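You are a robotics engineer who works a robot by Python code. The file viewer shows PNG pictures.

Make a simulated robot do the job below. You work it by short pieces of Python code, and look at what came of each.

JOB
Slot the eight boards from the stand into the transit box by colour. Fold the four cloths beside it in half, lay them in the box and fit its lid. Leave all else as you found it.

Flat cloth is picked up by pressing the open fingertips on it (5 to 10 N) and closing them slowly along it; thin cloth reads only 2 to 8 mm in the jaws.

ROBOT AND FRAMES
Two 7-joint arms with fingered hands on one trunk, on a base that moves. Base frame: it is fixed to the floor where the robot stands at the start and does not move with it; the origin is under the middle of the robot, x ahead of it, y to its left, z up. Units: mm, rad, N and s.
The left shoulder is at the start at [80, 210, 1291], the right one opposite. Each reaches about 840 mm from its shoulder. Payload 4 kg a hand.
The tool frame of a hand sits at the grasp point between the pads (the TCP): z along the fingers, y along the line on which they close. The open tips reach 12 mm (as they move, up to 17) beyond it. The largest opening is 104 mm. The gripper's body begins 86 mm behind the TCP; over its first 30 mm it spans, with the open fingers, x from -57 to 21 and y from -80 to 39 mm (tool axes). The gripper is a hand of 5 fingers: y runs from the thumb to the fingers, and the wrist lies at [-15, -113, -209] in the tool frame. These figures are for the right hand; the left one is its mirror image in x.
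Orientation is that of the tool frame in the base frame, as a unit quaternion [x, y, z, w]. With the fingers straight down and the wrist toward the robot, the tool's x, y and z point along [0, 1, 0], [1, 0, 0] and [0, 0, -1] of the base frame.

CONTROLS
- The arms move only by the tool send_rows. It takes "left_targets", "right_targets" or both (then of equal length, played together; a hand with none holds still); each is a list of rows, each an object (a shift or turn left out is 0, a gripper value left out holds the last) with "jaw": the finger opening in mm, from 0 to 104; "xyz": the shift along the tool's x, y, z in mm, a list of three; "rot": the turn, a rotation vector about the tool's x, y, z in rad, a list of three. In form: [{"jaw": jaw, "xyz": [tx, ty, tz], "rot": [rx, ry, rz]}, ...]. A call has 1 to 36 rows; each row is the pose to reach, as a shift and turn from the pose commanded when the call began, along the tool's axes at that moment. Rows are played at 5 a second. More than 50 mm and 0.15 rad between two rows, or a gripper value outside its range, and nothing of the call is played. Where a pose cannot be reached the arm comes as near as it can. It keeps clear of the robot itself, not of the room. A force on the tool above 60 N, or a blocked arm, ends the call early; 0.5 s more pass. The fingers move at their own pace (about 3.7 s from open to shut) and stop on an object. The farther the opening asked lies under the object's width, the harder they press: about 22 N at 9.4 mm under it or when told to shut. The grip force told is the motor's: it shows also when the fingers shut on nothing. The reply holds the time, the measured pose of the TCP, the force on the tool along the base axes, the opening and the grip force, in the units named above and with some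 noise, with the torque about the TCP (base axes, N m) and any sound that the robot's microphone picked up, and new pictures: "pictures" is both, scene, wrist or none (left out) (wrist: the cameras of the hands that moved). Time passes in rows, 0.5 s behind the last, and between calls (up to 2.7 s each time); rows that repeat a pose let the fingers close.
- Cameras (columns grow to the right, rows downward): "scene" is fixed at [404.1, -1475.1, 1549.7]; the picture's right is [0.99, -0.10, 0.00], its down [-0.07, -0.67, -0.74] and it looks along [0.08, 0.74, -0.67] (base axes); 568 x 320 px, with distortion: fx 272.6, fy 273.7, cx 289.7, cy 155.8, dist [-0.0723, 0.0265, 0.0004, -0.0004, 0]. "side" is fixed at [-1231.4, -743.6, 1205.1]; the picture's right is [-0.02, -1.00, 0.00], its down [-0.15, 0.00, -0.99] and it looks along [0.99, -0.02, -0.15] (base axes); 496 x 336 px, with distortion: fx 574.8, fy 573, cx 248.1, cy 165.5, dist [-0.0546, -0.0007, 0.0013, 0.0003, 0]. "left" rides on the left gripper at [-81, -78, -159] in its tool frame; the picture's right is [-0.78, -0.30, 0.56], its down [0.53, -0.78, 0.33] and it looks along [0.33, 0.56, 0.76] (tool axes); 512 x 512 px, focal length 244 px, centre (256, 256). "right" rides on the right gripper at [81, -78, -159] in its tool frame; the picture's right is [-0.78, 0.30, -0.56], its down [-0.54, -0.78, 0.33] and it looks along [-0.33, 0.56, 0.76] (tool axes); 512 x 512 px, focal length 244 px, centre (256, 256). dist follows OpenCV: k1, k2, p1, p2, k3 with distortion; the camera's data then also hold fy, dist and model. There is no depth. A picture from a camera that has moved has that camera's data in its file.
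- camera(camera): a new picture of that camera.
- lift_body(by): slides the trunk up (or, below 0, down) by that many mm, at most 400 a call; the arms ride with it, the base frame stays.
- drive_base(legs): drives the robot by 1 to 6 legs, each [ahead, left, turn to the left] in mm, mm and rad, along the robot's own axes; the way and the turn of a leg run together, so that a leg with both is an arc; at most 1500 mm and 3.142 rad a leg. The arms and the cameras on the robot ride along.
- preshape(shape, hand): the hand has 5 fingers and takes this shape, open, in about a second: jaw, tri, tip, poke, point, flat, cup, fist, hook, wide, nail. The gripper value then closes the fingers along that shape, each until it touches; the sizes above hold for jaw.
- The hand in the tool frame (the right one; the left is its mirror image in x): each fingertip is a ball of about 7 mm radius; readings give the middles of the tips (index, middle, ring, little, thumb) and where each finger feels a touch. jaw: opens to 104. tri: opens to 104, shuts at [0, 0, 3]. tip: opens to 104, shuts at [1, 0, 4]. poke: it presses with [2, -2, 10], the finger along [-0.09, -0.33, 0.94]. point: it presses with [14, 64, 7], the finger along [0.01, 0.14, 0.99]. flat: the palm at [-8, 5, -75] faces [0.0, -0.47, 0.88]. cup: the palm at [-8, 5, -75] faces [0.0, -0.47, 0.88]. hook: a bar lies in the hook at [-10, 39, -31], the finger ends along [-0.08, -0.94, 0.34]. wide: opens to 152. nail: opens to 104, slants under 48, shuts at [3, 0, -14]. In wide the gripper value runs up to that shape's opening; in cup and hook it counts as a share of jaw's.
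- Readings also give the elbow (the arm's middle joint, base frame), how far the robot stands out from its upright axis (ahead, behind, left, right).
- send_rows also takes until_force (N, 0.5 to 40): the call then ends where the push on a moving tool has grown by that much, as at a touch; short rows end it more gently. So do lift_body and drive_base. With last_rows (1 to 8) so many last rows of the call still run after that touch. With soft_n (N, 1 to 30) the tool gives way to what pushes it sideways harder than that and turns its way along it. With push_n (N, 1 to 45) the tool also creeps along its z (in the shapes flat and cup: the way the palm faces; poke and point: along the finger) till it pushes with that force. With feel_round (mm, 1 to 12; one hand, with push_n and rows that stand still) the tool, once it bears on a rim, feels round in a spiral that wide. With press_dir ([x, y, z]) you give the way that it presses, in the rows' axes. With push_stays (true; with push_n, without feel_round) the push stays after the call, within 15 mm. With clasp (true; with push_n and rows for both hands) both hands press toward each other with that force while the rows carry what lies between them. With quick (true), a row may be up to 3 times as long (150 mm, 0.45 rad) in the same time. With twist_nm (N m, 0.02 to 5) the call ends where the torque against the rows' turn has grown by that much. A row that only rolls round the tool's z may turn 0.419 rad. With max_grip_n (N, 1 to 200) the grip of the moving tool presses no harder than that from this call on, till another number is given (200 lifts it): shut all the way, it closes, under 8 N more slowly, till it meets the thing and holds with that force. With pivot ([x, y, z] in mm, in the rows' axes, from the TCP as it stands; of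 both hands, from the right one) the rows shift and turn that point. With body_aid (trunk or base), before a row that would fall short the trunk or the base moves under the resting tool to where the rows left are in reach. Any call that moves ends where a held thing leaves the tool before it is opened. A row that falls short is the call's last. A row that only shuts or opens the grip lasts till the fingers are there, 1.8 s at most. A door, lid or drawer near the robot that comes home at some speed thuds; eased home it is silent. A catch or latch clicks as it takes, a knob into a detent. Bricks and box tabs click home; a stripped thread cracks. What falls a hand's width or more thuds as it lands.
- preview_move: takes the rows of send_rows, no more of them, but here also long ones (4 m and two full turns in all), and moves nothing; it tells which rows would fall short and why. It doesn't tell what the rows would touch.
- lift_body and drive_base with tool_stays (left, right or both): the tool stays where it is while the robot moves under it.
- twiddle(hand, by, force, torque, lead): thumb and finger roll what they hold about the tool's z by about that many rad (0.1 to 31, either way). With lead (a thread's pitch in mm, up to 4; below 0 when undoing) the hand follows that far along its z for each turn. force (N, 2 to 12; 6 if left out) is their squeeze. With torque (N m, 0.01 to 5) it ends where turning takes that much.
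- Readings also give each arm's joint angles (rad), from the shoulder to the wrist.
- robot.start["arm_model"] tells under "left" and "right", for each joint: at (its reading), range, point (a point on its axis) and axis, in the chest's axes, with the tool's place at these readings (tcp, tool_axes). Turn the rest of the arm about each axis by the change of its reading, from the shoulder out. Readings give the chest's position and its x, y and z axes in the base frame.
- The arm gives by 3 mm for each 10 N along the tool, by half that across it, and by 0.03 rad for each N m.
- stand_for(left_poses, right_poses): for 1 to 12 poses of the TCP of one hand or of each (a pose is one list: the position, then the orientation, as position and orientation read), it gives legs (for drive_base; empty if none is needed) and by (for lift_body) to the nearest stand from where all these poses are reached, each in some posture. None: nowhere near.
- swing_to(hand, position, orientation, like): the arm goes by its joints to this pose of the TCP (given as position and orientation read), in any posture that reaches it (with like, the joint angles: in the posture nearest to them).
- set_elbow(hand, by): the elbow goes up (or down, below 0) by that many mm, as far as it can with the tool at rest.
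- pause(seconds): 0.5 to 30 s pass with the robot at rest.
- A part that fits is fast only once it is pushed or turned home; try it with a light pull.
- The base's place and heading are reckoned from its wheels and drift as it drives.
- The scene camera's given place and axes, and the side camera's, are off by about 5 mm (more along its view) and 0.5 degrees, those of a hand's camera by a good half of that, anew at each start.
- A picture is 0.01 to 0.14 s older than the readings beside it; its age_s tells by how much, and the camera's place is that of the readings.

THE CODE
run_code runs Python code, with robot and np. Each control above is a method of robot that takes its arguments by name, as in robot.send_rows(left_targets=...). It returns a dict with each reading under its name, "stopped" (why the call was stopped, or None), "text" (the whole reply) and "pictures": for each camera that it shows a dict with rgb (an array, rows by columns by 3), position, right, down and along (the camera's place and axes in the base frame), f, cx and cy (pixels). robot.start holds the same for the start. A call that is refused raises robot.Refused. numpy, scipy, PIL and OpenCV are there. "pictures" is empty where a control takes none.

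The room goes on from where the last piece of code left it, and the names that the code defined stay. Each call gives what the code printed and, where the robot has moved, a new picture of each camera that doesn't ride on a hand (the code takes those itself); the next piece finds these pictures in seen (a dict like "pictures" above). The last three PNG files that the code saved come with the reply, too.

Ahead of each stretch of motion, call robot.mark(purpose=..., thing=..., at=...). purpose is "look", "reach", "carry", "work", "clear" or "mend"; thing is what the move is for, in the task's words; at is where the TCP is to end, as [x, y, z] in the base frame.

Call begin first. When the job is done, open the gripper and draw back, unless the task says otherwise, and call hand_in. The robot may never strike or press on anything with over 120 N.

Request:
begin()

```text
The code runs in /workdir/runs/start0.
t: 0.0
left_position: [537.8, -5.9, 1035.3]
left_orientation: [0.706, 0.708, 0.0, 0.0]
left_contact_force: [0.0, 0.0, 0.0]
left_torque: [0.0, 0.0, 0.0]
left_finger_gap: 103.7
left_grasp_force: 0.1
left_shape: jaw
left_fingertips: [[-5.6, 57.7, 2.7], [11.1, 59.1, 3.9], [28.5, 59.6, -0.1], [43.3, 57.2, -18.4], [1.6, -59.2, 1.8]]
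left_joint angles: [-0.429, 0.681, -0.141, 1.559, -0.241, -1.67, 0.473]
left_elbow: [239.0, 140.0, 1046.0]
right_position: [290.2, -405.1, 1008.1]
right_orientation: [0.707, 0.707, 0.0, -0.001]
right_contact_force: [0.0, 0.0, 0.0]
right_torque: [0.0, 0.0, 0.0]
right_finger_gap: 103.7
right_grasp_force: 0.1
right_shape: jaw
right_fingertips: [[5.9, 58.3, 2.6], [-10.8, 59.4, 3.8], [-28.6, 58.7, -0.6], [-43.6, 56.8, -19.4], [0.0, -58.5, 2.4]]
right_joint angles: [1.751, 0.211, -0.658, 2.183, 0.735, -1.894, -0.675]
right_elbow: [59.0, -255.0, 995.0]
trunk travel left (down, up): [-666.0, 174.0]
robot x, y, heading: [-0.2, -0.2, 0.001]
stands out: [610.0, 270.0, 290.0, 470.0]
chest position: [2.4, -1.3, 1291.1]
chest axes: [[1.0, 0.0, -0.0019], [0.0, 1.0, 0.001], [0.0019, -0.001, 1.0]]
at 0 s; pictures: scene, side
```

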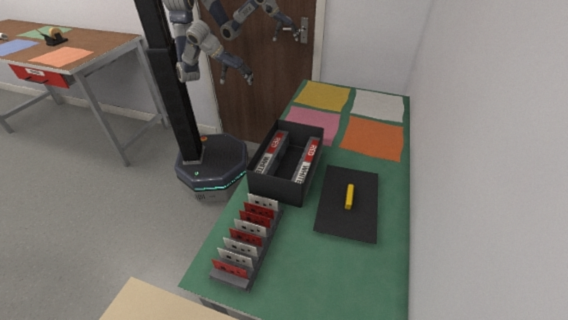

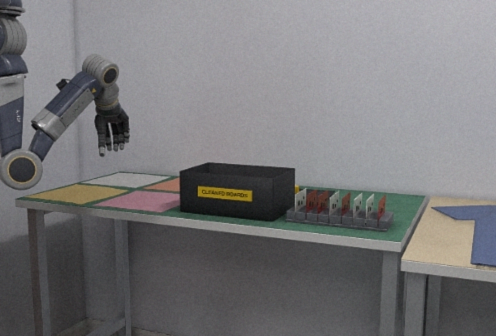

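```python
from PIL import Image
import cv2, json
print(robot.start.keys())
print(robot.start['arm_model'])
for k,v in robot.start['pictures'].items():
    print(k,{a:b for a,b in v.items() if a!='rgb'})
def save(img,name,scale=1,crop=None):
    im=Image.fromarray(np.asarray(img).astype(np.uint8))
    if crop: im=im.crop(crop)
    if scale!=1: im=im.resize((int(im.width*scale),int(im.height*scale)),Image.BICUBIC)
    im.save(name)
P0={}
for c in ['left','right']:
    r=robot.camera(camera=c)
    P0[c]=r['pictures'][c]
    print(c,{a:b for a,b in P0[c].items() if a!='rgb'})
    save(P0[c]['rgb'],c+'.png',2)
save(robot.start['pictures']['scene']['rgb'],'scene.png',4,(160,60,440,320))
```

```text
dict_keys(['stopped', 'text', 't', 'left_position', 'left_orientation', 'left_contact_force', 'left_torque', 'left_finger_gap', 'left_grasp_force', 'left_shape', 'left_fingertips', 'left_joint angles', 'left_elbow', 'right_position', 'right_orientation', 'right_contact_force', 'right_torque', 'right_finger_gap', 'right_grasp_force', 'right_shape', 'right_fingertips', 'right_joint angles', 'right_elbow', 'trunk travel left (down, up)', 'robot x, y, heading', 'stands out', 'chest position', 'chest axes', 'pictures', 'arm_model'])
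{'left': {'at': [-0.429, 0.6812, -0.14155, 1.55806, -0.24155, -1.67011, 0.47281], 'range': [[-1.8675, 1.8675], [-1.15192, 2.16421], [-2.56563, 2.56563], [0.03491, 2.56563], [-2.86234, 2.86234], [-2.00713, 2.00713], [-3.00197, 3.00197]], 'point': [[77.4, 211.4, 70.0], [77.6, 211.3, 0.0], [129.2, 187.7, -69.8], [237.0, 141.5, -245.1], [287.8, 103.3, -170.4], [419.7, 11.3, -44.9], [462.0, 11.3, -100.7]], 'axis': [[-0.0019, 0.001, 1.0], [-0.4159, -0.9094, 0.0002], [-0.5741, 0.2627, 0.7755], [-0.5113, -0.8548, -0.0889], [-0.6468, 0.4508, -0.6152], [-0.361, -0.8915, -0.2737], [-0.6043, 0.0001, 0.7967]], 'slides': [False, False, False, False, False, False, False], 'tcp': [533.9, -3.8, -253.7], 'tool_axes': [[-0.002, 1.0, -0.0016], [1.0, 0.002, 0.0031], [0.0031, -0.0016, -1.0]]}, 'right': {'at': [1.75091, 0.21171, -0.65799, 2.18428, 0.73478, -1.89351, -0.67544], 'range': [[-1.8675, 1.8675], [-1.15192, 2.16421], [-2.56563, 2.56563], [0.03491, 2.56563], [-2.86234, 2.86234], [-2.00713, 2.00713], [-3.00197, 3.00197]], 'point': [[77.4, -208.6, 70.5], [77.6, -208.7, 0.5], [74.3, -227.4, -87.5], [57.6, -253.6, -296.2], [91.1, -297.0, -214.9], [172.5, -417.8, -72.1], [214.8, -417.9, -127.9]], 'axis': [[0.0019, -0.001, -1.0], [-0.9838, 0.1791, -0.002], [-0.0358, -0.2077, -0.9775], [-0.8858, -0.4463, 0.1273], [0.399, -0.5922, 0.7001], [-0.4983, -0.781, -0.3765], [0.6035, -0.0007, -0.7973]], 'slides': [False, False, False, False, False, False, False], 'tcp': [286.4, -403.0, -281.1], 'tool_axes': [[-0.0003, 1.0, -0.0011], [1.0, 0.0003, 0.0022], [0.0022, -0.0011, -1.0]]}}
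scene {'position': array([  404.1, -1475.1,  1549.7]), 'right': array([ 0.9947, -0.1027,  0.    ]), 'down': array([-0.069, -0.669, -0.74 ]), 'along': array([ 0.076 ,  0.7361, -0.6726]), 'f': 272.6, 'cx': 289.7, 'cy': 155.8, 'fy': 273.7, 'dist': array([-0.0723,  0.0265,  0.0004, -0.0004,  0.    ]), 'model': 'radial', 'age_s': 0.032}
right {'position': array([ 211.3, -324.7, 1167.6]), 'right': array([ 0.2972, -0.7776,  0.554 ]), 'down': array([-0.7774, -0.534 , -0.3324]), 'along': array([ 0.5543, -0.332 , -0.7633]), 'f': 243.7, 'cx': 256.0, 'cy': 256.0, 'age_s': 0.022}
left {'position': array([ 459.8,  -87.7, 1194.8]), 'right': array([-0.295 , -0.7754, -0.5583]), 'down': array([-0.778 ,  0.5341, -0.3307]), 'along': array([ 0.5546,  0.3369, -0.7608]), 'f': 243.7, 'cx': 256.0, 'cy': 256.0, 'age_s': 0.028}
side {'position': array([-1231.4,  -743.6,  1205.1]), 'right': array([-0.0204, -0.9998,  0.    ]), 'down': array([-0.1528,  0.0031, -0.9883]), 'along': array([ 0.9881, -0.0202, -0.1528]), 'f': 574.8, 'cx': 248.1, 'cy': 165.5, 'fy': 573.0, 'dist': array([-0.0546, -0.0007,  0.0013,  0.0003,  0.    ]), 'model': 'radial', 'age_s': 0.045}
left {'position': array([ 459.8,  -87.7, 1194.8]), 'right': array([-0.295 , -0.7754, -0.5583]), 'down': array([-0.778 ,  0.5341, -0.3307]), 'along': array([ 0.5546,  0.3369, -0.7608]), 'f': 243.7, 'cx': 256.0, 'cy': 256.0, 'age_s': 0.028}
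right {'position': array([ 211.3, -324.7, 1167.6]), 'right': array([ 0.2972, -0.7776,  0.554 ]), 'down': array([-0.7774, -0.534 , -0.3324]), 'along': array([ 0.5543, -0.332 , -0.7633]), 'f': 243.7, 'cx': 256.0, 'cy': 256.0, 'age_s': 0.022}
at 0 s; pictures: left.png, right.png, scene.png
```

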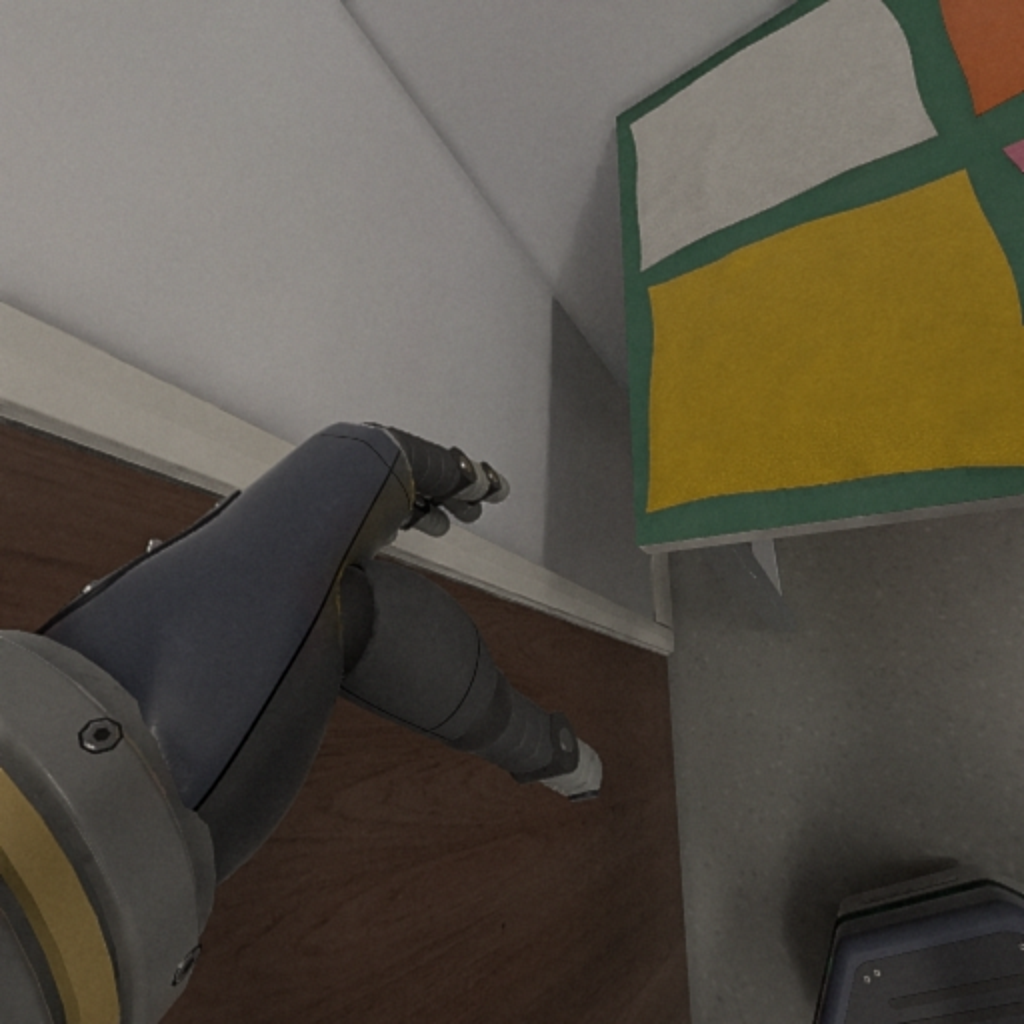

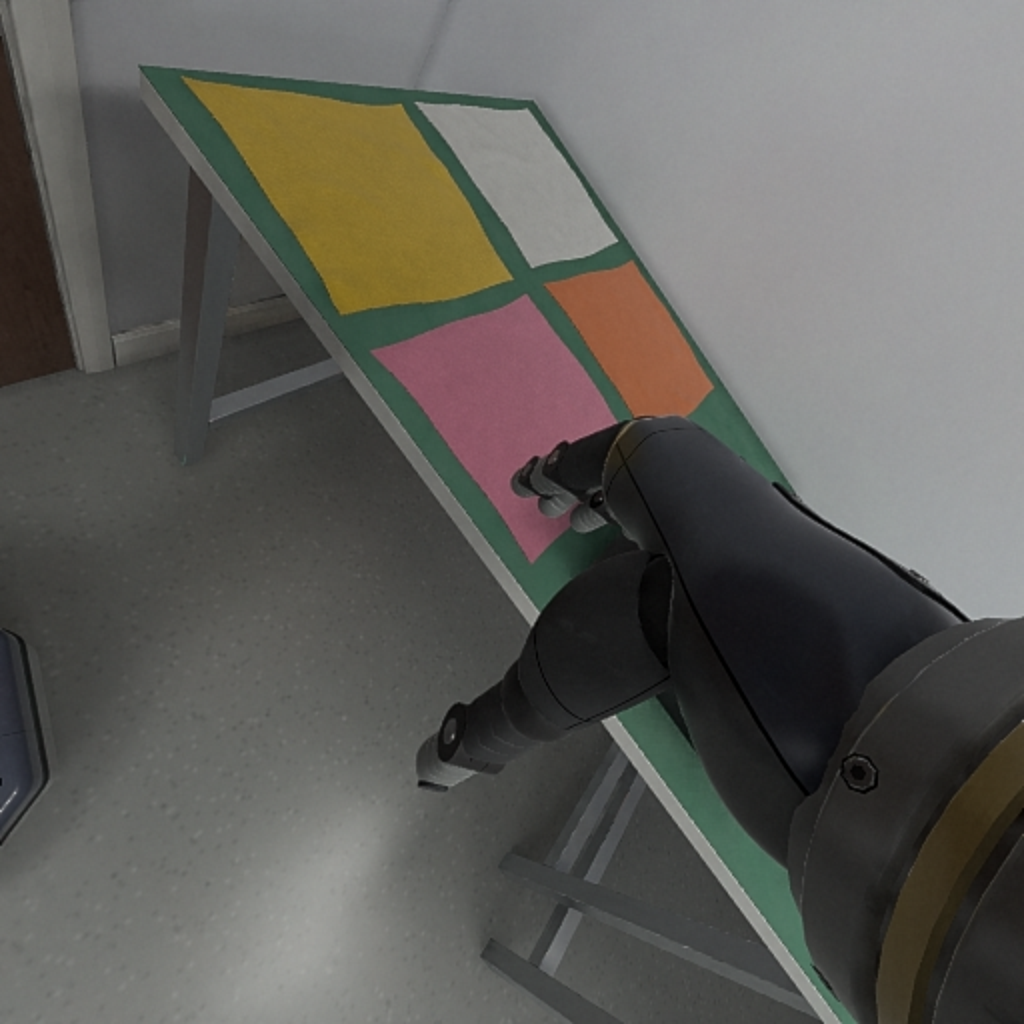

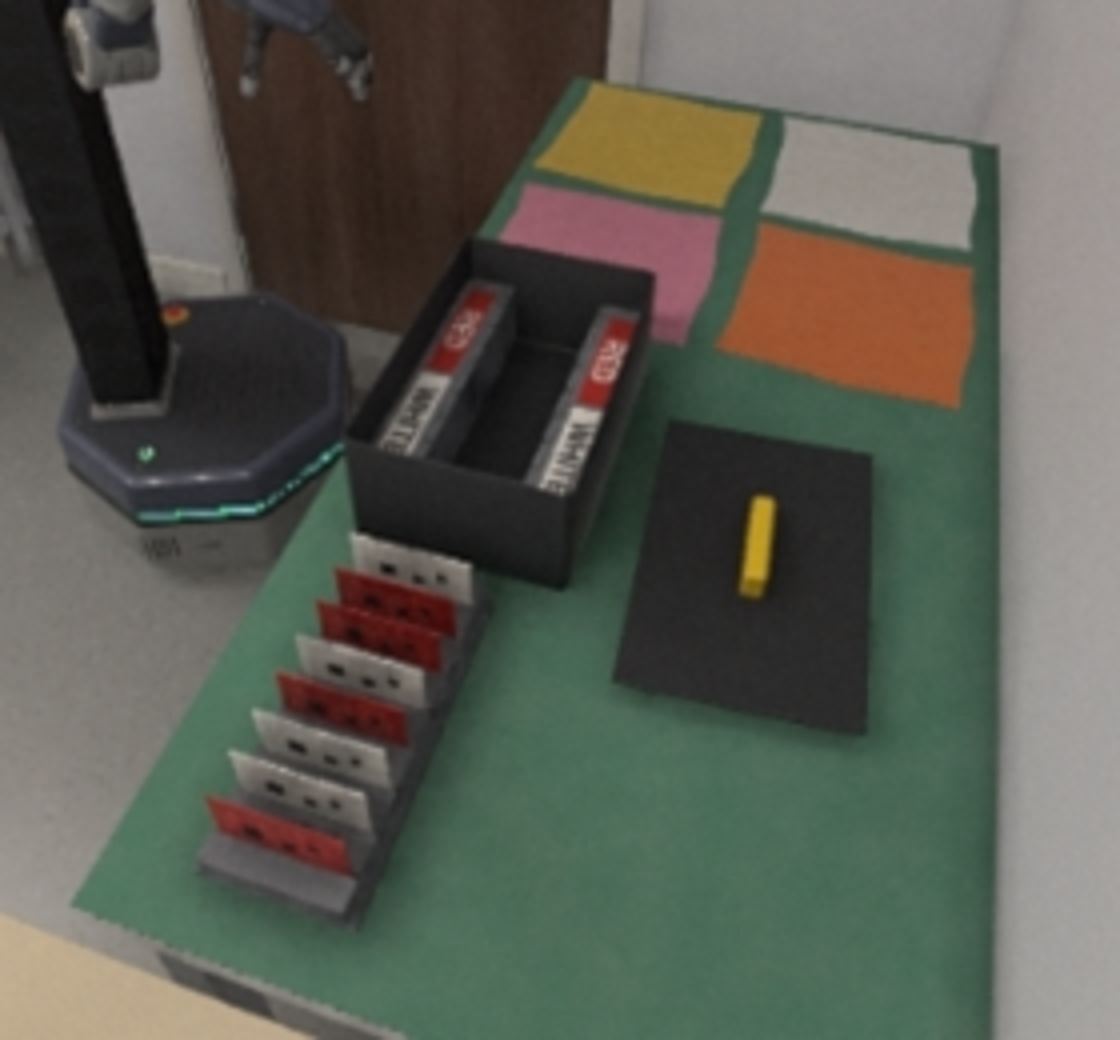

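```python
def avgcam(c,n=8):
    ims=[];
    for i in range(n):
        p=robot.camera(camera=c)['pictures'][c]
        ims.append(p['rgb'].astype(float))
    p=dict(p); p['rgb']=np.mean(ims,0)
    return p
SC=avgcam('scene',12); SD=avgcam('side',12)
def save(img,name,scale=1,crop=None,gamma=1.0,grid=0):
    a=np.clip(np.asarray(img,float),0,255)
    if gamma!=1: a=255*(a/255)**gamma
    if crop: a=a[crop[1]:crop[3],crop[0]:crop[2]]
    a=cv2.resize(a.astype(np.float32),None,fx=scale,fy=scale,interpolation=cv2.INTER_CUBIC)
    a=np.clip(a,0,255).astype(np.uint8).copy()
    if grid:
        x0,y0=(crop[0],crop[1]) if crop else (0,0)
        H,W=a.shape[:2]
        for u in range((x0//grid+1)*grid,int(x0+W/scale),grid):
            X=int((u-x0+0.5)*scale); cv2.line(a,(X,0),(X,8),(0,255,255),1); cv2.putText(a,str(u),(X-12,20),0,0.4,(0,255,255),1)
        for v in range((y0//grid+1)*grid,int(y0+H/scale),grid):
            Y=int((v-y0+0.5)*scale); cv2.line(a,(0,Y),(8,Y),(0,255,255),1); cv2.putText(a,str(v),(10,Y+4),0,0.4,(0,255,255),1)
    Image.fromarray(a).save(name)
save(SD['rgb'],'side.png',5,(160,140,420,260),0.7,20)
save(SC['rgb'],'scene1.png',8,(235,105,345,215),0.6,10)
save(SC['rgb'],'scene2.png',8,(195,180,305,305),0.8,10)
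print(robot.camera(camera='side')['t'] if 't' in robot.camera(camera='side') else '')
```

```text
at 0 s; pictures: side.png, scene1.png, scene2.png
```

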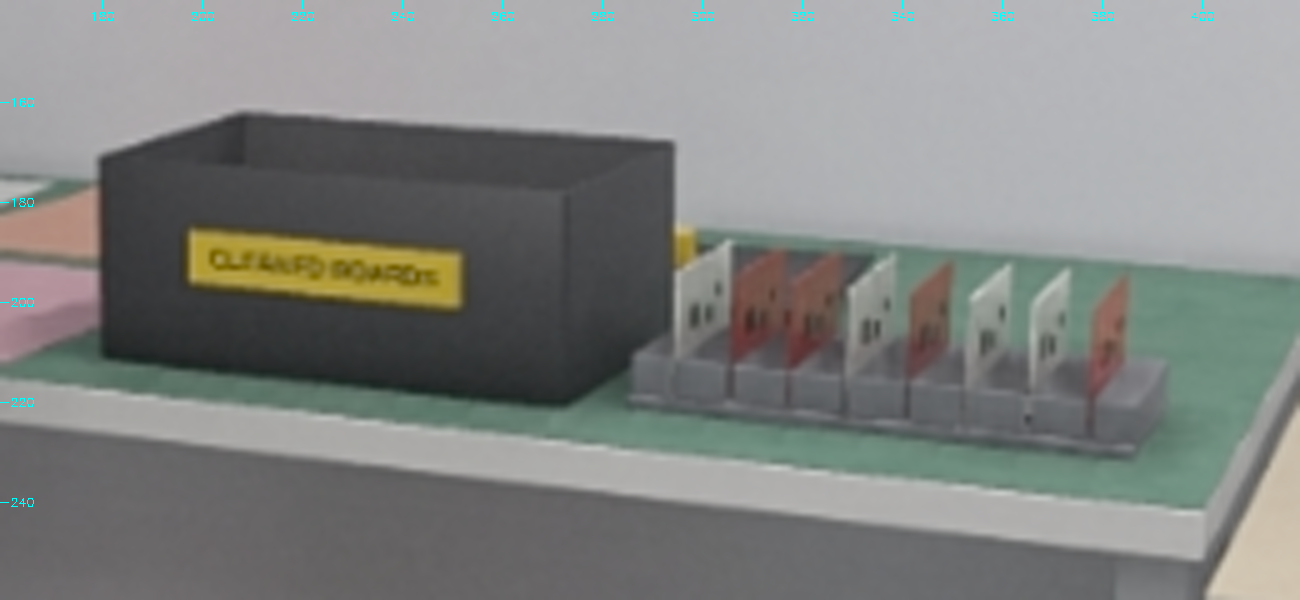

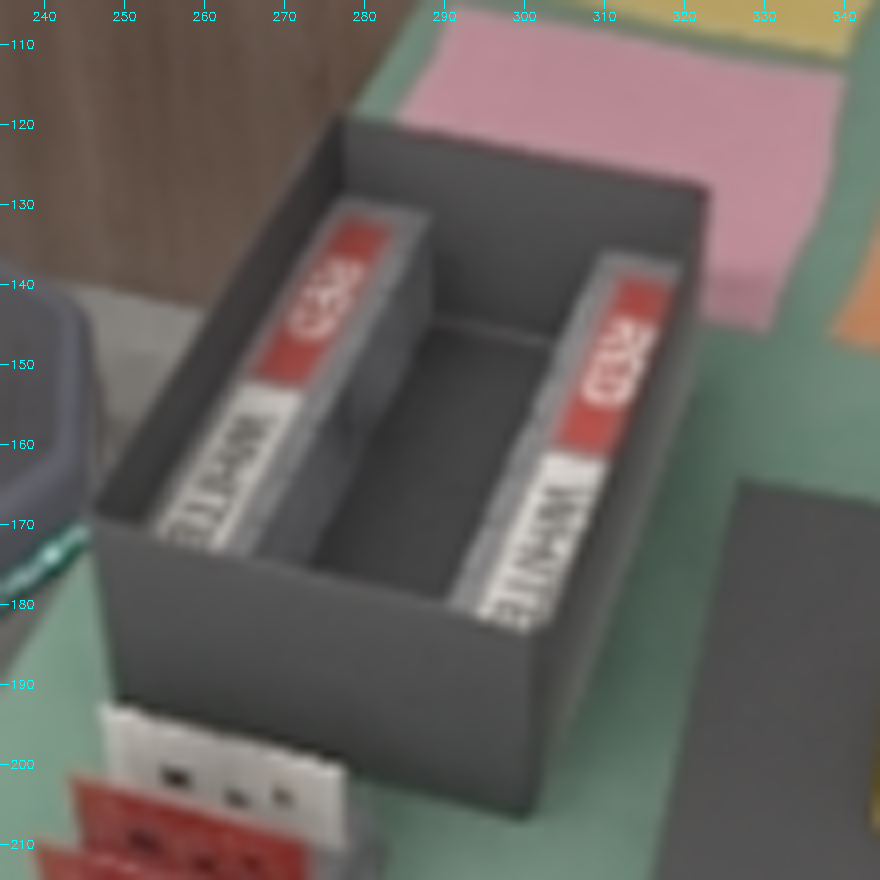

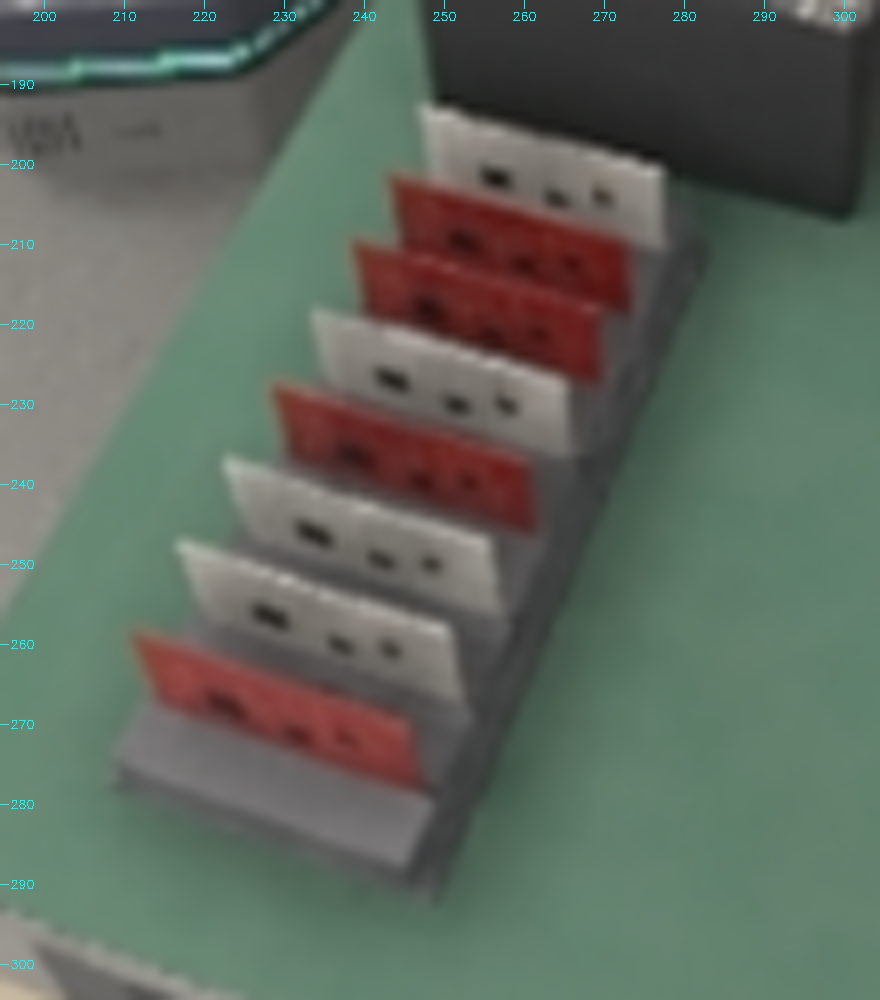

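```python
from scipy.spatial.transform import Rotation as Rot
from scipy.optimize import least_squares
np.set_printoptions(precision=1,suppress=True,linewidth=160)
def camR(p): return np.array([p['right'],p['down'],p['along']],float)
def K(p): return np.array([[p['f'],0,p['cx']],[0,p.get('fy',p['f']),p['cy']],[0,0,1]],float)
def ray(p,uv):
    d=p.get('dist',np.zeros(5))
    n=cv2.undistortPoints(np.array([[uv]],float),K(p),np.array(d,float))[0,0]
    v=camR(p).T@np.array([n[0],n[1],1.]); return np.array(p['position'],float),v/np.linalg.norm(v)
def proj(p,X):
    X=np.atleast_2d(np.array(X,float)); c=(X-np.array(p['position']))@camR(p).T
    uv,_=cv2.projectPoints(c,np.zeros(3),np.zeros(3),K(p),np.array(p.get('dist',np.zeros(5)),float))
    return uv[:,0]
def onz(p,uv,z):
    o,v=ray(p,uv); return o+v*(z-o[2])/v[2]
def tri(obs):
    A=np.zeros((3,3));b=np.zeros(3);rs=[]
    for p,uv in obs:
        o,v=ray(p,uv);M=np.eye(3)-np.outer(v,v);A+=M;b+=M@o;rs.append((o,M))
    X=np.linalg.solve(A,b); return X,[round(float(np.linalg.norm(M@(X-o))),1) for o,M in rs]
def c2(X,Y,s,x0,y0): return (X/s+x0-0.5,Y/s+y0-0.5)
sd=lambda X,Y:c2(X,Y,5,160,140); s1=lambda X,Y:c2(X,Y,8,235,105); s2=lambda X,Y:c2(X,Y,8,195,180)
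pts={'box NL top':(sd(99,157),s1(337,113)),'box FL top':(sd(243,112),s1(712,185)),'box FR top':(sd(675,142),s1(541,627)),'box NR top':(sd(566,193),s1(90,513)),
'b0 near':(sd(675,273),s2(418,102)),'b0 far':(sd(731,240),s2(665,166)),
'b3 near':(sd(848,288),s2(310,308)),'b3 far':(sd(894,254),s2(567,379)),
'b5 near':(sd(971,297),s2(222,456)),'b5 far':(sd(1011,264),s2(492,537)),
'b6 near':(sd(1032,303),s2(175,540)),'b6 far':(sd(1070,268),s2(451,625)),
'b7 near':(sd(1094,308),s2(131,631)),'b7 far':(sd(1128,275),s2(412,720)),
'stand NR bottom':(sd(1135,455),s2(110,785)),
'table NR':(sd(1205,511),c2(72,906,4,160,60))}
for k,(a,b) in pts.items(): print(k,*tri([(SD,a),(SC,b)]))
L,R=P0['left'],P0['right']
h=lambda X,Y:(X/2-0.5,Y/2-0.5)
s0=lambda X,Y:c2(X,Y,4,160,60)
for k,o in {'tab NL':[(L,h(640,547)),(R,h(138,65)),(SC,s0(575,76))],'tab FL':[(L,h(616,117)),(R,h(534,99)),(SC,s0(998,146))],
 'yel NL':[(L,h(646,513)),(R,h(181,76)),(SC,s0(592,82))],'yel FL':[(L,h(648,288)),(R,h(402,104)),(SC,s0(762,113))],'yel FR':[(L,h(966,169)),(R,h(513,279)),(SC,s0(724,207))],
 'wh NL':[(L,h(641,271)),(R,h(415,102)),(SC,s0(785,117))],'wh NR':[(L,h(938,135)),(R,h(531,268)),(SC,s0(760,211))]}.items():
    print(k,*tri(o),*tri(o[:2]))
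```

```text
box NL top [ 444.8 -574.7  930.6] [0.2, 0.2]
box FL top [ 618.9 -651.7  930.8] [0.6, 0.6]
box FR top [ 499.5 -921.1  929.2] [0.5, 0.5]
box NR top [ 326.9 -842.9  929. ] [0.5, 0.5]
b0 near [ 326.  -903.5  883.8] [0.5, 0.5]
b0 far [ 421.2 -945.8  884. ] [0.8, 0.8]
b3 near [ 287.6 -994.8  882.2] [0.8, 0.8]
b3 far [  380.1 -1035.4   882.9] [0.0, 0.0]
b5 near [  260.  -1055.4   883.4] [0.1, 0.1]
b5 far [  352.3 -1096.    883. ] [1.2, 1.2]
b6 near [  246.4 -1085.5   882.7] [0.2, 0.2]
b6 far [  338.6 -1126.4   883.3] [1.2, 1.2]
b7 near [  234.9 -1116.2   882.2] [0.7, 0.7]
b7 far [  326.1 -1156.2   881.6] [1.0, 1.0]
stand NR bottom [  214.2 -1134.4   808.3] [0.5, 0.5]
table NR [  131.1 -1147.9   802.2] [0.6, 0.6]
tab NL [632.9 -17.4 814.1] [0.4, 4.1, 3.8] [636.5 -15.6 806.4] [0.3, 0.3]
tab FL [1180.2 -254.5  807.2] [2.9, 0.8, 3.4] [1177.6 -254.7  806.6] [1.3, 1.3]
yel NL [656.4 -36.3 813.9] [1.3, 3.8, 2.7] [661.7 -34.3 805.8] [0.1, 0.1]
yel FL [ 877.  -151.1  813.6] [1.4, 3.6, 3.8] [ 883.6 -151.3  806.8] [0.5, 0.5]
yel FR [ 768.1 -369.2  808.1] [1.3, 2.5, 3.8] [ 768.  -370.3  805.6] [0.4, 0.4]
wh NL [ 909.  -156.7  809.5] [1.1, 2.7, 3.4] [ 913.1 -157.   804.8] [0.1, 0.1]
wh NR [ 811.4 -381.6  808.6] [0.5, 2.2, 2.6] [ 812.9 -383.   805.7] [0.4, 0.4]
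at 0 s; pictures: none, as the robot has not moved
```

```python
TH=np.radians(-24.0)
RT=Rot.from_euler('z',TH).as_matrix()
toT=lambda X:np.asarray(X,float)@RT
toB=lambda X:np.asarray(X,float)@RT.T
ZT=805.5
for k,(a,b) in pts.items(): print(k,toT(tri([(SD,a),(SC,b)])[0]))
print('floor pts')
for k,(p,uv) in {'R doorframe':(R,h(85,372)),'R frame2':(R,h(113,368)),'R skirting':(R,h(285,320)),'R door':(R,h(2,385)),'L frame':(L,h(672,655)),'L door':(L,h(690,1000)),'leg NL':(R,h(185,464)),'leg NR':(R,h(500,862)),'leg2':(R,h(483,953))}.items():
    print(k,toT(onz(p,uv,0)))
print('cloths')
for k,(p,l) in {'yel':(R,[(181,76),(402,104),(513,279),(340,315)]),'wh':(R,[(415,102),(528,110),(618,241),(531,268)]),'pink':(R,[(371,351),(527,293),(531,564)]),'or':(R,[(544,284),(632,260),(714,387)])}.items():
    print(k,[toT(onz(p,h(*x),ZT+1))[:2] for x in l])
for k,l in {'or':[(763,224),(973,267),(961,406),(718,346)],'pink':[(527,184),(723,217),(686,345)],'lid':[(668,421),(873,455),(865,735),(612,682)]}.items():
    print(k,[toT(onz(SC,s0(*x),ZT+(1 if k!='lid' else 12)))[:2] for x in l])
save(SD['rgb'],'side.png',2.5,None,0.7,20)
save(SC['rgb'],'scene1.png',2.5,None,0.7,20)
save(SC['rgb'],'scene2.png',10,(300,155,390,250),0.6,10)
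```

```text
box NL top [ 640.1 -344.1  930.6]
box FL top [ 830.4 -343.6  930.8]
box FR top [ 831.  -638.3  929.2]
box NR top [ 641.5 -637.1  929. ]
b0 near [ 665.3 -692.8  883.8]
b0 far [ 769.5 -692.7  884. ]
b3 near [ 667.4 -791.8  882.2]
b3 far [ 768.4 -791.3  882.9]
b5 near [ 666.8 -858.4  883.4]
b5 far [ 767.7 -857.9  883. ]
b6 near [ 666.6 -891.4  882.7]
b6 far [ 767.4 -891.3  883.3]
b7 near [ 668.6 -924.2  882.2]
b7 far [ 768.2 -923.6  881.6]
stand NR bottom [ 657.1 -949.2  808.3]
table NR [ 586.6 -995.4  802.2]
floor pts
R doorframe [596.2 469.9   0. ]
R frame2 [644.1 462.4   0. ]
R skirting [1061.3  466.     0. ]
R door [468.8 487.3   0. ]
L frame [587.  466.8   0. ]
L door [-43.7 479.8   0. ]
leg NL [637.9 212.5   0. ]
leg NR [ 638.5 -943.6    0. ]
leg2 [  495.5 -1027.1     0. ]
cloths
yel [array([617.8, 237. ]), array([870. , 221.7]), array([850.3, -26.4]), array([602.2, -10.2])]
wh [array([895.5, 225.9]), array([1142.5,  225. ]), array([1146.7,  -18.6]), array([896.4, -19.7])]
pink [array([606.3, -50.5]), array([857.6, -48.6]), array([ 609.1, -296. ])]
or [array([900., -45.]), array([1150.2,  -55.6]), array([1138.6, -301.7])]
or [array([904.9, -38.2]), array([1153.3,  -47.6]), array([1144.8, -297.9]), array([ 894.2, -282.8])]
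pink [array([604.6, -42.7]), array([855.8, -38.7]), array([ 861.6, -291.8])]
lid [array([ 869.7, -422. ]), array([1063.6, -406.9]), array([1083.2, -705. ]), array([ 891.3, -718.2])]
at 0 s; pictures: side.png, scene1.png, scene2.png
```

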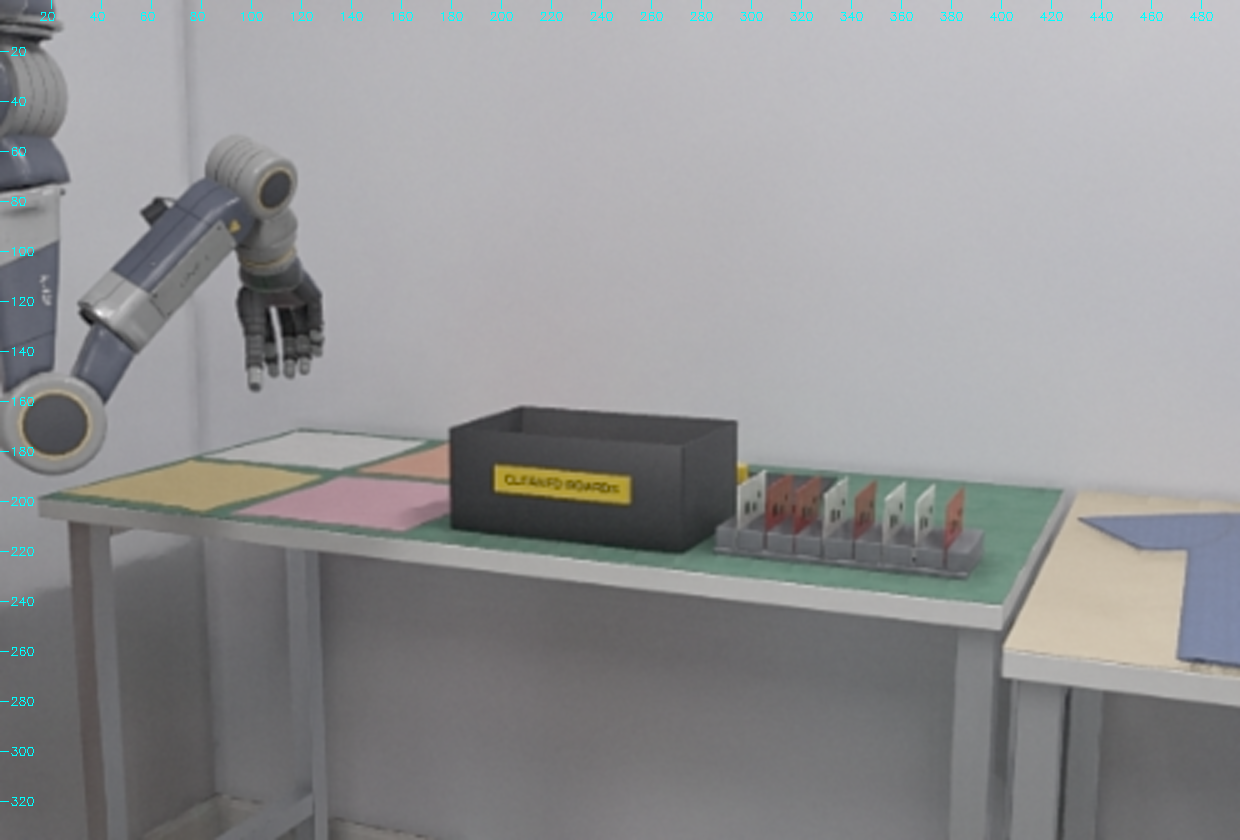

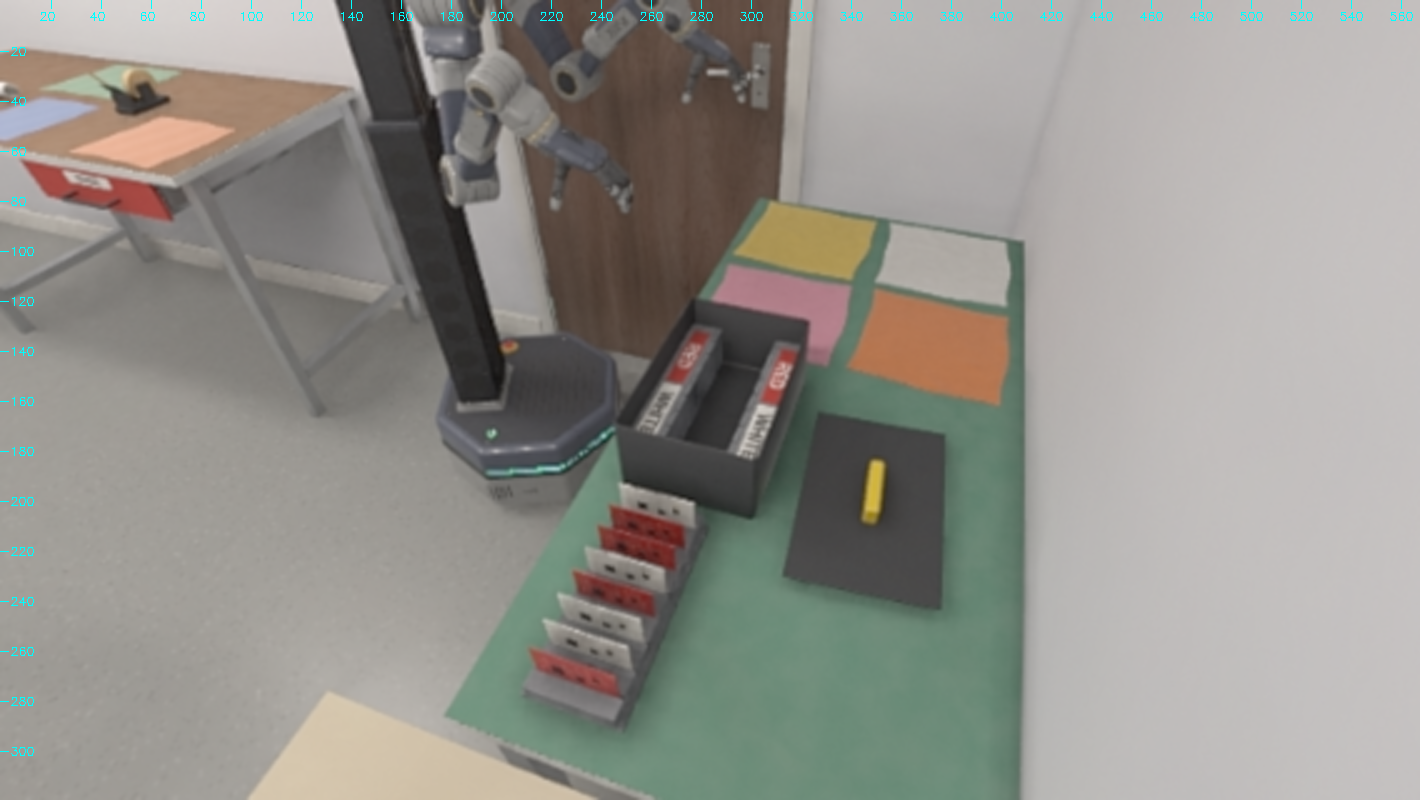

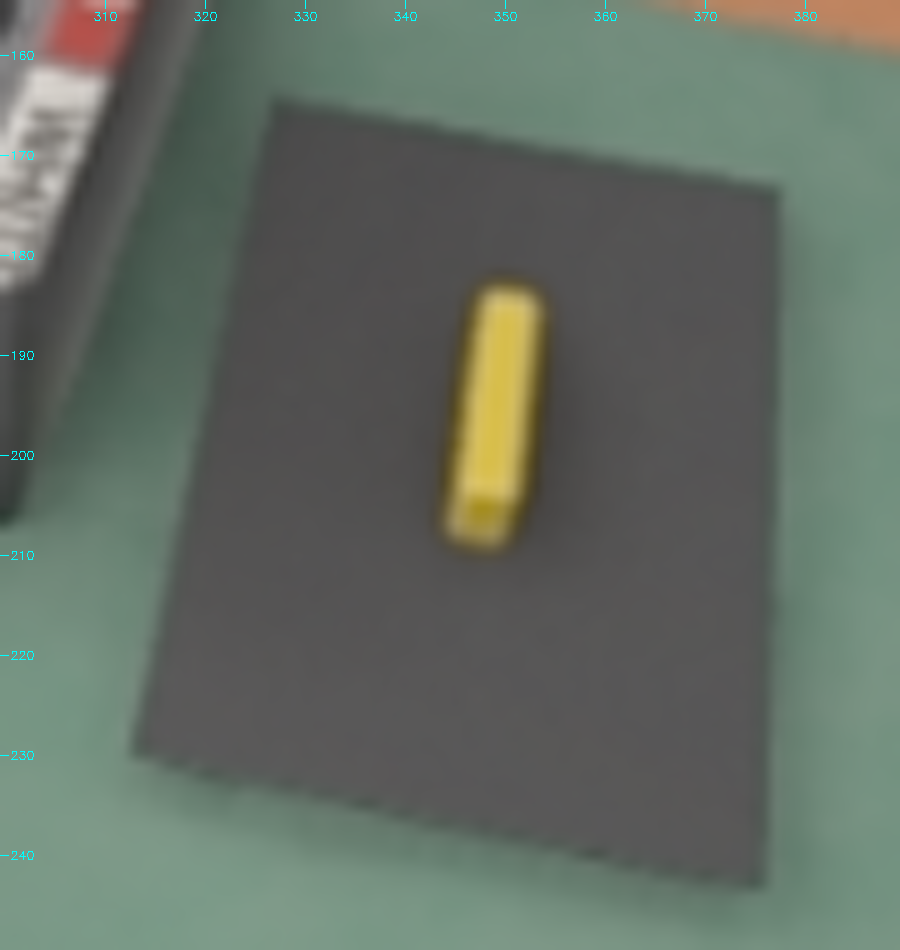

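```python
AM=robot.start['arm_model']
def fk(hand,q):
    m=AM[hand]; Rm=np.eye(3); t=np.zeros(3); P=[]
    for i in range(7):
        ax=np.array(m['axis'][i]); ax/=np.linalg.norm(ax); p=np.array(m['point'][i])
        P.append(Rm@p+t)
        Ri=Rot.from_rotvec(ax*(q[i]-m['at'][i])).as_matrix()
        t=Rm@(p-Ri@p)+t; Rm=Rm@Ri
    return Rm@np.array(m['tcp'])+t, Rm@np.array(m['tool_axes']).T, np.array(P)
def ik(hand,p,Rt,q0,w=0.0,qref=None,margin=0.05):
    rg=np.array(AM[hand]['range']); lo=rg[:,0]+margin; hi=rg[:,1]-margin
    qref=np.array(q0 if qref is None else qref)
    def f(q):
        a,b,_=fk(hand,q)
        return np.r_[a-p,300*Rot.from_matrix(b@Rt.T).as_rotvec(),(w+0.3)*(q-qref)]
    s=least_squares(f,np.clip(q0,lo+1e-4,hi-1e-4),bounds=(lo,hi))
    return s.x,np.linalg.norm(s.fun[:6])
def Rtool(yaw,tilt_x=0,tilt_y=0):
    # table frame; yaw: direction of tool y from +a towards +b ; tilts about the tool's x and y
    R0=np.array([[0,1,0],[1,0,0],[0,0,-1.]])
    return Rot.from_euler('z',yaw,degrees=True).as_matrix()@R0@Rot.from_euler('XY',[tilt_x,tilt_y],degrees=True).as_matrix()
np.set_printoptions(precision=2)
for base in [(270,-520),(300,-460),(300,-580)]:
    q=np.array(AM['right']['at']); print(base)
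    for P,yaw in [((600,-900,1000),45),((717,-924,980),90),((717,-924,870),90),((717,-693,870),90),((735,-600,1020),90),((735,-600,870),90),((735,-380,1020),90),((735,-380,870),90)]:
        q,e=ik('right',np.array(P)-[base[0],base[1],1291],Rtool(yaw),q)
        print(P,round(e,1),q,(fk('right',q)[2][3]+[base[0],base[1],1291]).round())
def quatB(Rt): return Rot.from_matrix(RT@Rt).as_quat().tolist()
print(robot.stand_for(right_poses=[toB(P).tolist()+quatB(Rtool(90)) for P in [(717,-924,870),(717,-924,1020),(735,-380,870),(735,-380,1020)]]))
```

```text
(270, -520)
(600, -900, 1000) 0.0 [ 1.57  0.5  -0.77  1.85  1.12 -1.96 -1.06] [ 334. -861. 1022.]
(717, -924, 980) 0.0 [ 1.04  0.98 -0.8   1.02  1.3  -1.96 -1.74] [ 457. -944. 1112.]
(717, -924, 870) 0.0 [ 1.01  0.87 -0.86  0.8   1.22 -1.75 -1.97] [ 454. -924. 1089.]
(717, -693, 870) 0.0 [ 0.82  0.56 -0.96  1.34  1.09 -1.58 -1.42] [ 438. -849. 1031.]
(735, -600, 1020) 0.0 [ 0.52  0.83 -0.86  1.52  1.24 -1.68 -0.91] [ 526. -847. 1080.]
(735, -600, 870) 0.0 [ 0.56  0.6  -0.97  1.29  1.09 -1.42 -1.23] [ 475. -828. 1038.]
(735, -380, 1020) 0.0 [-0.07  1.   -0.87  1.21  1.13 -1.37 -0.61] [ 594. -726. 1120.]
(735, -380, 870) 0.0 [-0.11  0.8  -0.92  0.97  1.09 -1.08 -0.87] [ 555. -722. 1074.]
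(300, -460)
(600, -900, 1000) 0.0 [ 1.73  0.64 -0.82  1.7   1.23 -1.96 -1.19] [ 338. -832. 1042.]
(717, -924, 980) 0.0 [ 1.17  1.07 -0.93  0.91  1.4  -1.96 -1.89] [ 463. -913. 1138.]
(717, -924, 870) 0.0 [ 1.11  0.97 -0.99  0.67  1.32 -1.76 -2.12] [ 471. -892. 1113.]
(717, -693, 870) 0.0 [ 1.09  0.58 -1.11  1.39  1.16 -1.64 -1.52] [ 435. -816. 1035.]
(735, -600, 1020) 0.0 [ 0.78  0.82 -0.98  1.64  1.34 -1.72 -0.97] [ 517. -830. 1079.]
(735, -600, 870) 0.0 [ 0.87  0.58 -1.15  1.41  1.15 -1.49 -1.31] [ 465. -800. 1036.]
(735, -380, 1020) 0.0 [ 0.17  0.93 -1.    1.48  1.18 -1.41 -0.57] [ 606. -726. 1104.]
(735, -380, 870) 0.0 [ 0.19  0.69 -1.11  1.25  1.08 -1.13 -0.84] [ 556. -722. 1055.]
(300, -580)
(600, -900, 1000) 3.0 [ 1.82  0.39 -1.05  2.08  1.11 -1.96 -0.96] [ 336. -886. 1010.]
(717, -924, 980) 0.0 [ 1.16  0.87 -0.95  1.34  1.38 -1.91 -1.54] [ 452. -998. 1088.]
(717, -924, 870) 0.0 [ 1.16  0.73 -1.05  1.15  1.25 -1.72 -1.77] [ 439. -974. 1062.]
(717, -693, 870) 0.0 [ 0.86  0.5  -1.16  1.49  1.07 -1.49 -1.25] [ 453. -904. 1024.]
(735, -600, 1020) 0.0 [ 0.46  0.84 -0.99  1.62  1.23 -1.56 -0.73] [ 564. -900. 1084.]
(735, -600, 870) 0.0 [ 0.53  0.59 -1.13  1.39  1.08 -1.3  -1.04] [ 507. -885. 1037.]
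(735, -380, 1020) 0.0 [-0.2   1.07 -0.97  1.16  1.14 -1.26 -0.48] [ 634. -755. 1137.]
(735, -380, 870) 0.0 [-0.25  0.86 -1.02  0.92  1.12 -0.97 -0.73] [ 596. -752. 1088.]
{'stopped': None, 'text': 'legs: [[150.0, -600.0, 0.0]]\nby: 0.0', 'legs': [[150.0, -600.0, 0.0]], 'by': 0.0, 'pictures': {}}
at 0 s; pictures: scene, side
```

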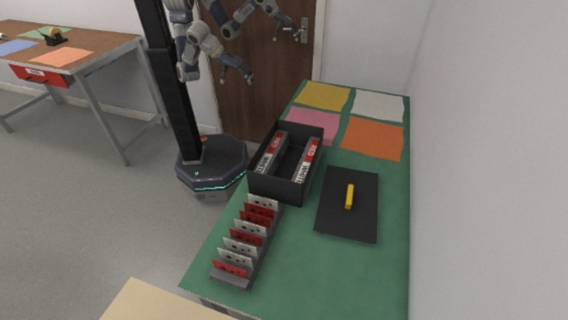

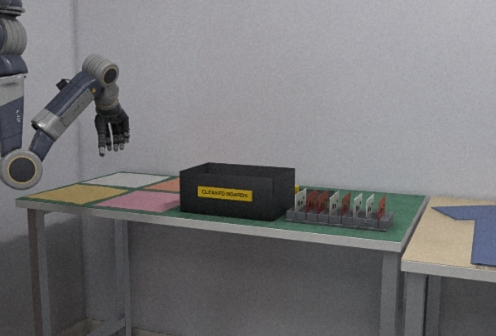

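```python
S=robot.start
def upd(r):
    global S
    if 'right_position' in r or 'left_position' in r:
        S=dict(S); S.update({k:v for k,v in r.items()})
    return r
def leg_to(a,b,hd=0.0):
    x,y,h0=S['robot x, y, heading']
    tg=toB([a,b,0])[:2]; dth=TH+hd-h0
    d=np.array([[np.cos(h0),np.sin(h0)],[-np.sin(h0),np.cos(h0)]])@(tg-[x,y])
    if abs(dth)>1e-5:
        V=np.array([[np.sin(dth),-(1-np.cos(dth))],[1-np.cos(dth),np.sin(dth)]])/dth
        d=np.linalg.solve(V,d)
    return [float(d[0]),float(d[1]),float(dth)]
lg=leg_to(285,-590); print(lg)
robot.mark(purpose='reach',thing='boards in the stand',at=toB([575,-995,1008]).tolist())
r=upd(robot.drive_base(legs=[lg])); print(r['text'])
print(toT(S['robot x, y, heading'][:2]+[0]))
L1=avgcam('left',4);R1=avgcam('right',4)
save(L1['rgb'],'left.png',2,None,0.7);save(R1['rgb'],'right.png',2,None,0.7)
```

```text
[157.0915514216345, -640.9002937758833, -0.4198790204786391]
t: 4.3
left_position: [514.0, -862.9, 1035.5]
left_orientation: [0.834, 0.551, 0.0, -0.001]
left_contact_force: [0.8, 0.7, -0.2]
left_torque: [-0.06, 0.18, -0.16]
left_finger_gap: 103.7
left_grasp_force: 0.1
left_shape: jaw
left_fingertips: [[-5.6, 57.7, 2.7], [11.1, 59.1, 3.9], [28.5, 59.6, -0.1], [43.3, 57.2, -18.4], [1.6, -59.2, 1.8]]
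left_joint angles: [-0.429, 0.684, -0.141, 1.555, -0.241, -1.672, 0.473]
left_elbow: [297.0, -610.0, 1046.0]
right_position: [129.3, -1132.2, 1007.9]
right_orientation: [0.835, 0.55, 0.0, -0.002]
right_contact_force: [0.2, 1.3, -0.5]
right_torque: [-0.18, -0.22, 0.08]
right_finger_gap: 103.7
right_grasp_force: 0.0
right_shape: jaw
right_fingertips: [[5.9, 58.3, 2.6], [-10.8, 59.4, 3.8], [-28.6, 58.7, -0.6], [-43.6, 56.8, -19.4], [0.0, -58.5, 2.4]]
right_joint angles: [1.749, 0.215, -0.658, 2.183, 0.737, -1.894, -0.672]
right_elbow: [-24.0, -903.0, 995.0]
trunk travel left (down, up): [-666.0, 174.0]
robot x, y, heading: [21.0, -645.0, -0.401]
stands out: [610.0, 270.0, 290.0, 470.0]
chest position: [23.4, -647.8, 1291.1]
chest axes: [[0.9192, -0.3938, -0.002], [0.3938, 0.9192, 0.0016], [0.0012, -0.0023, 1.0]]
[ 281.53 -580.7     0.  ]
at 4 s; pictures: scene, side, left.png, right.png
```

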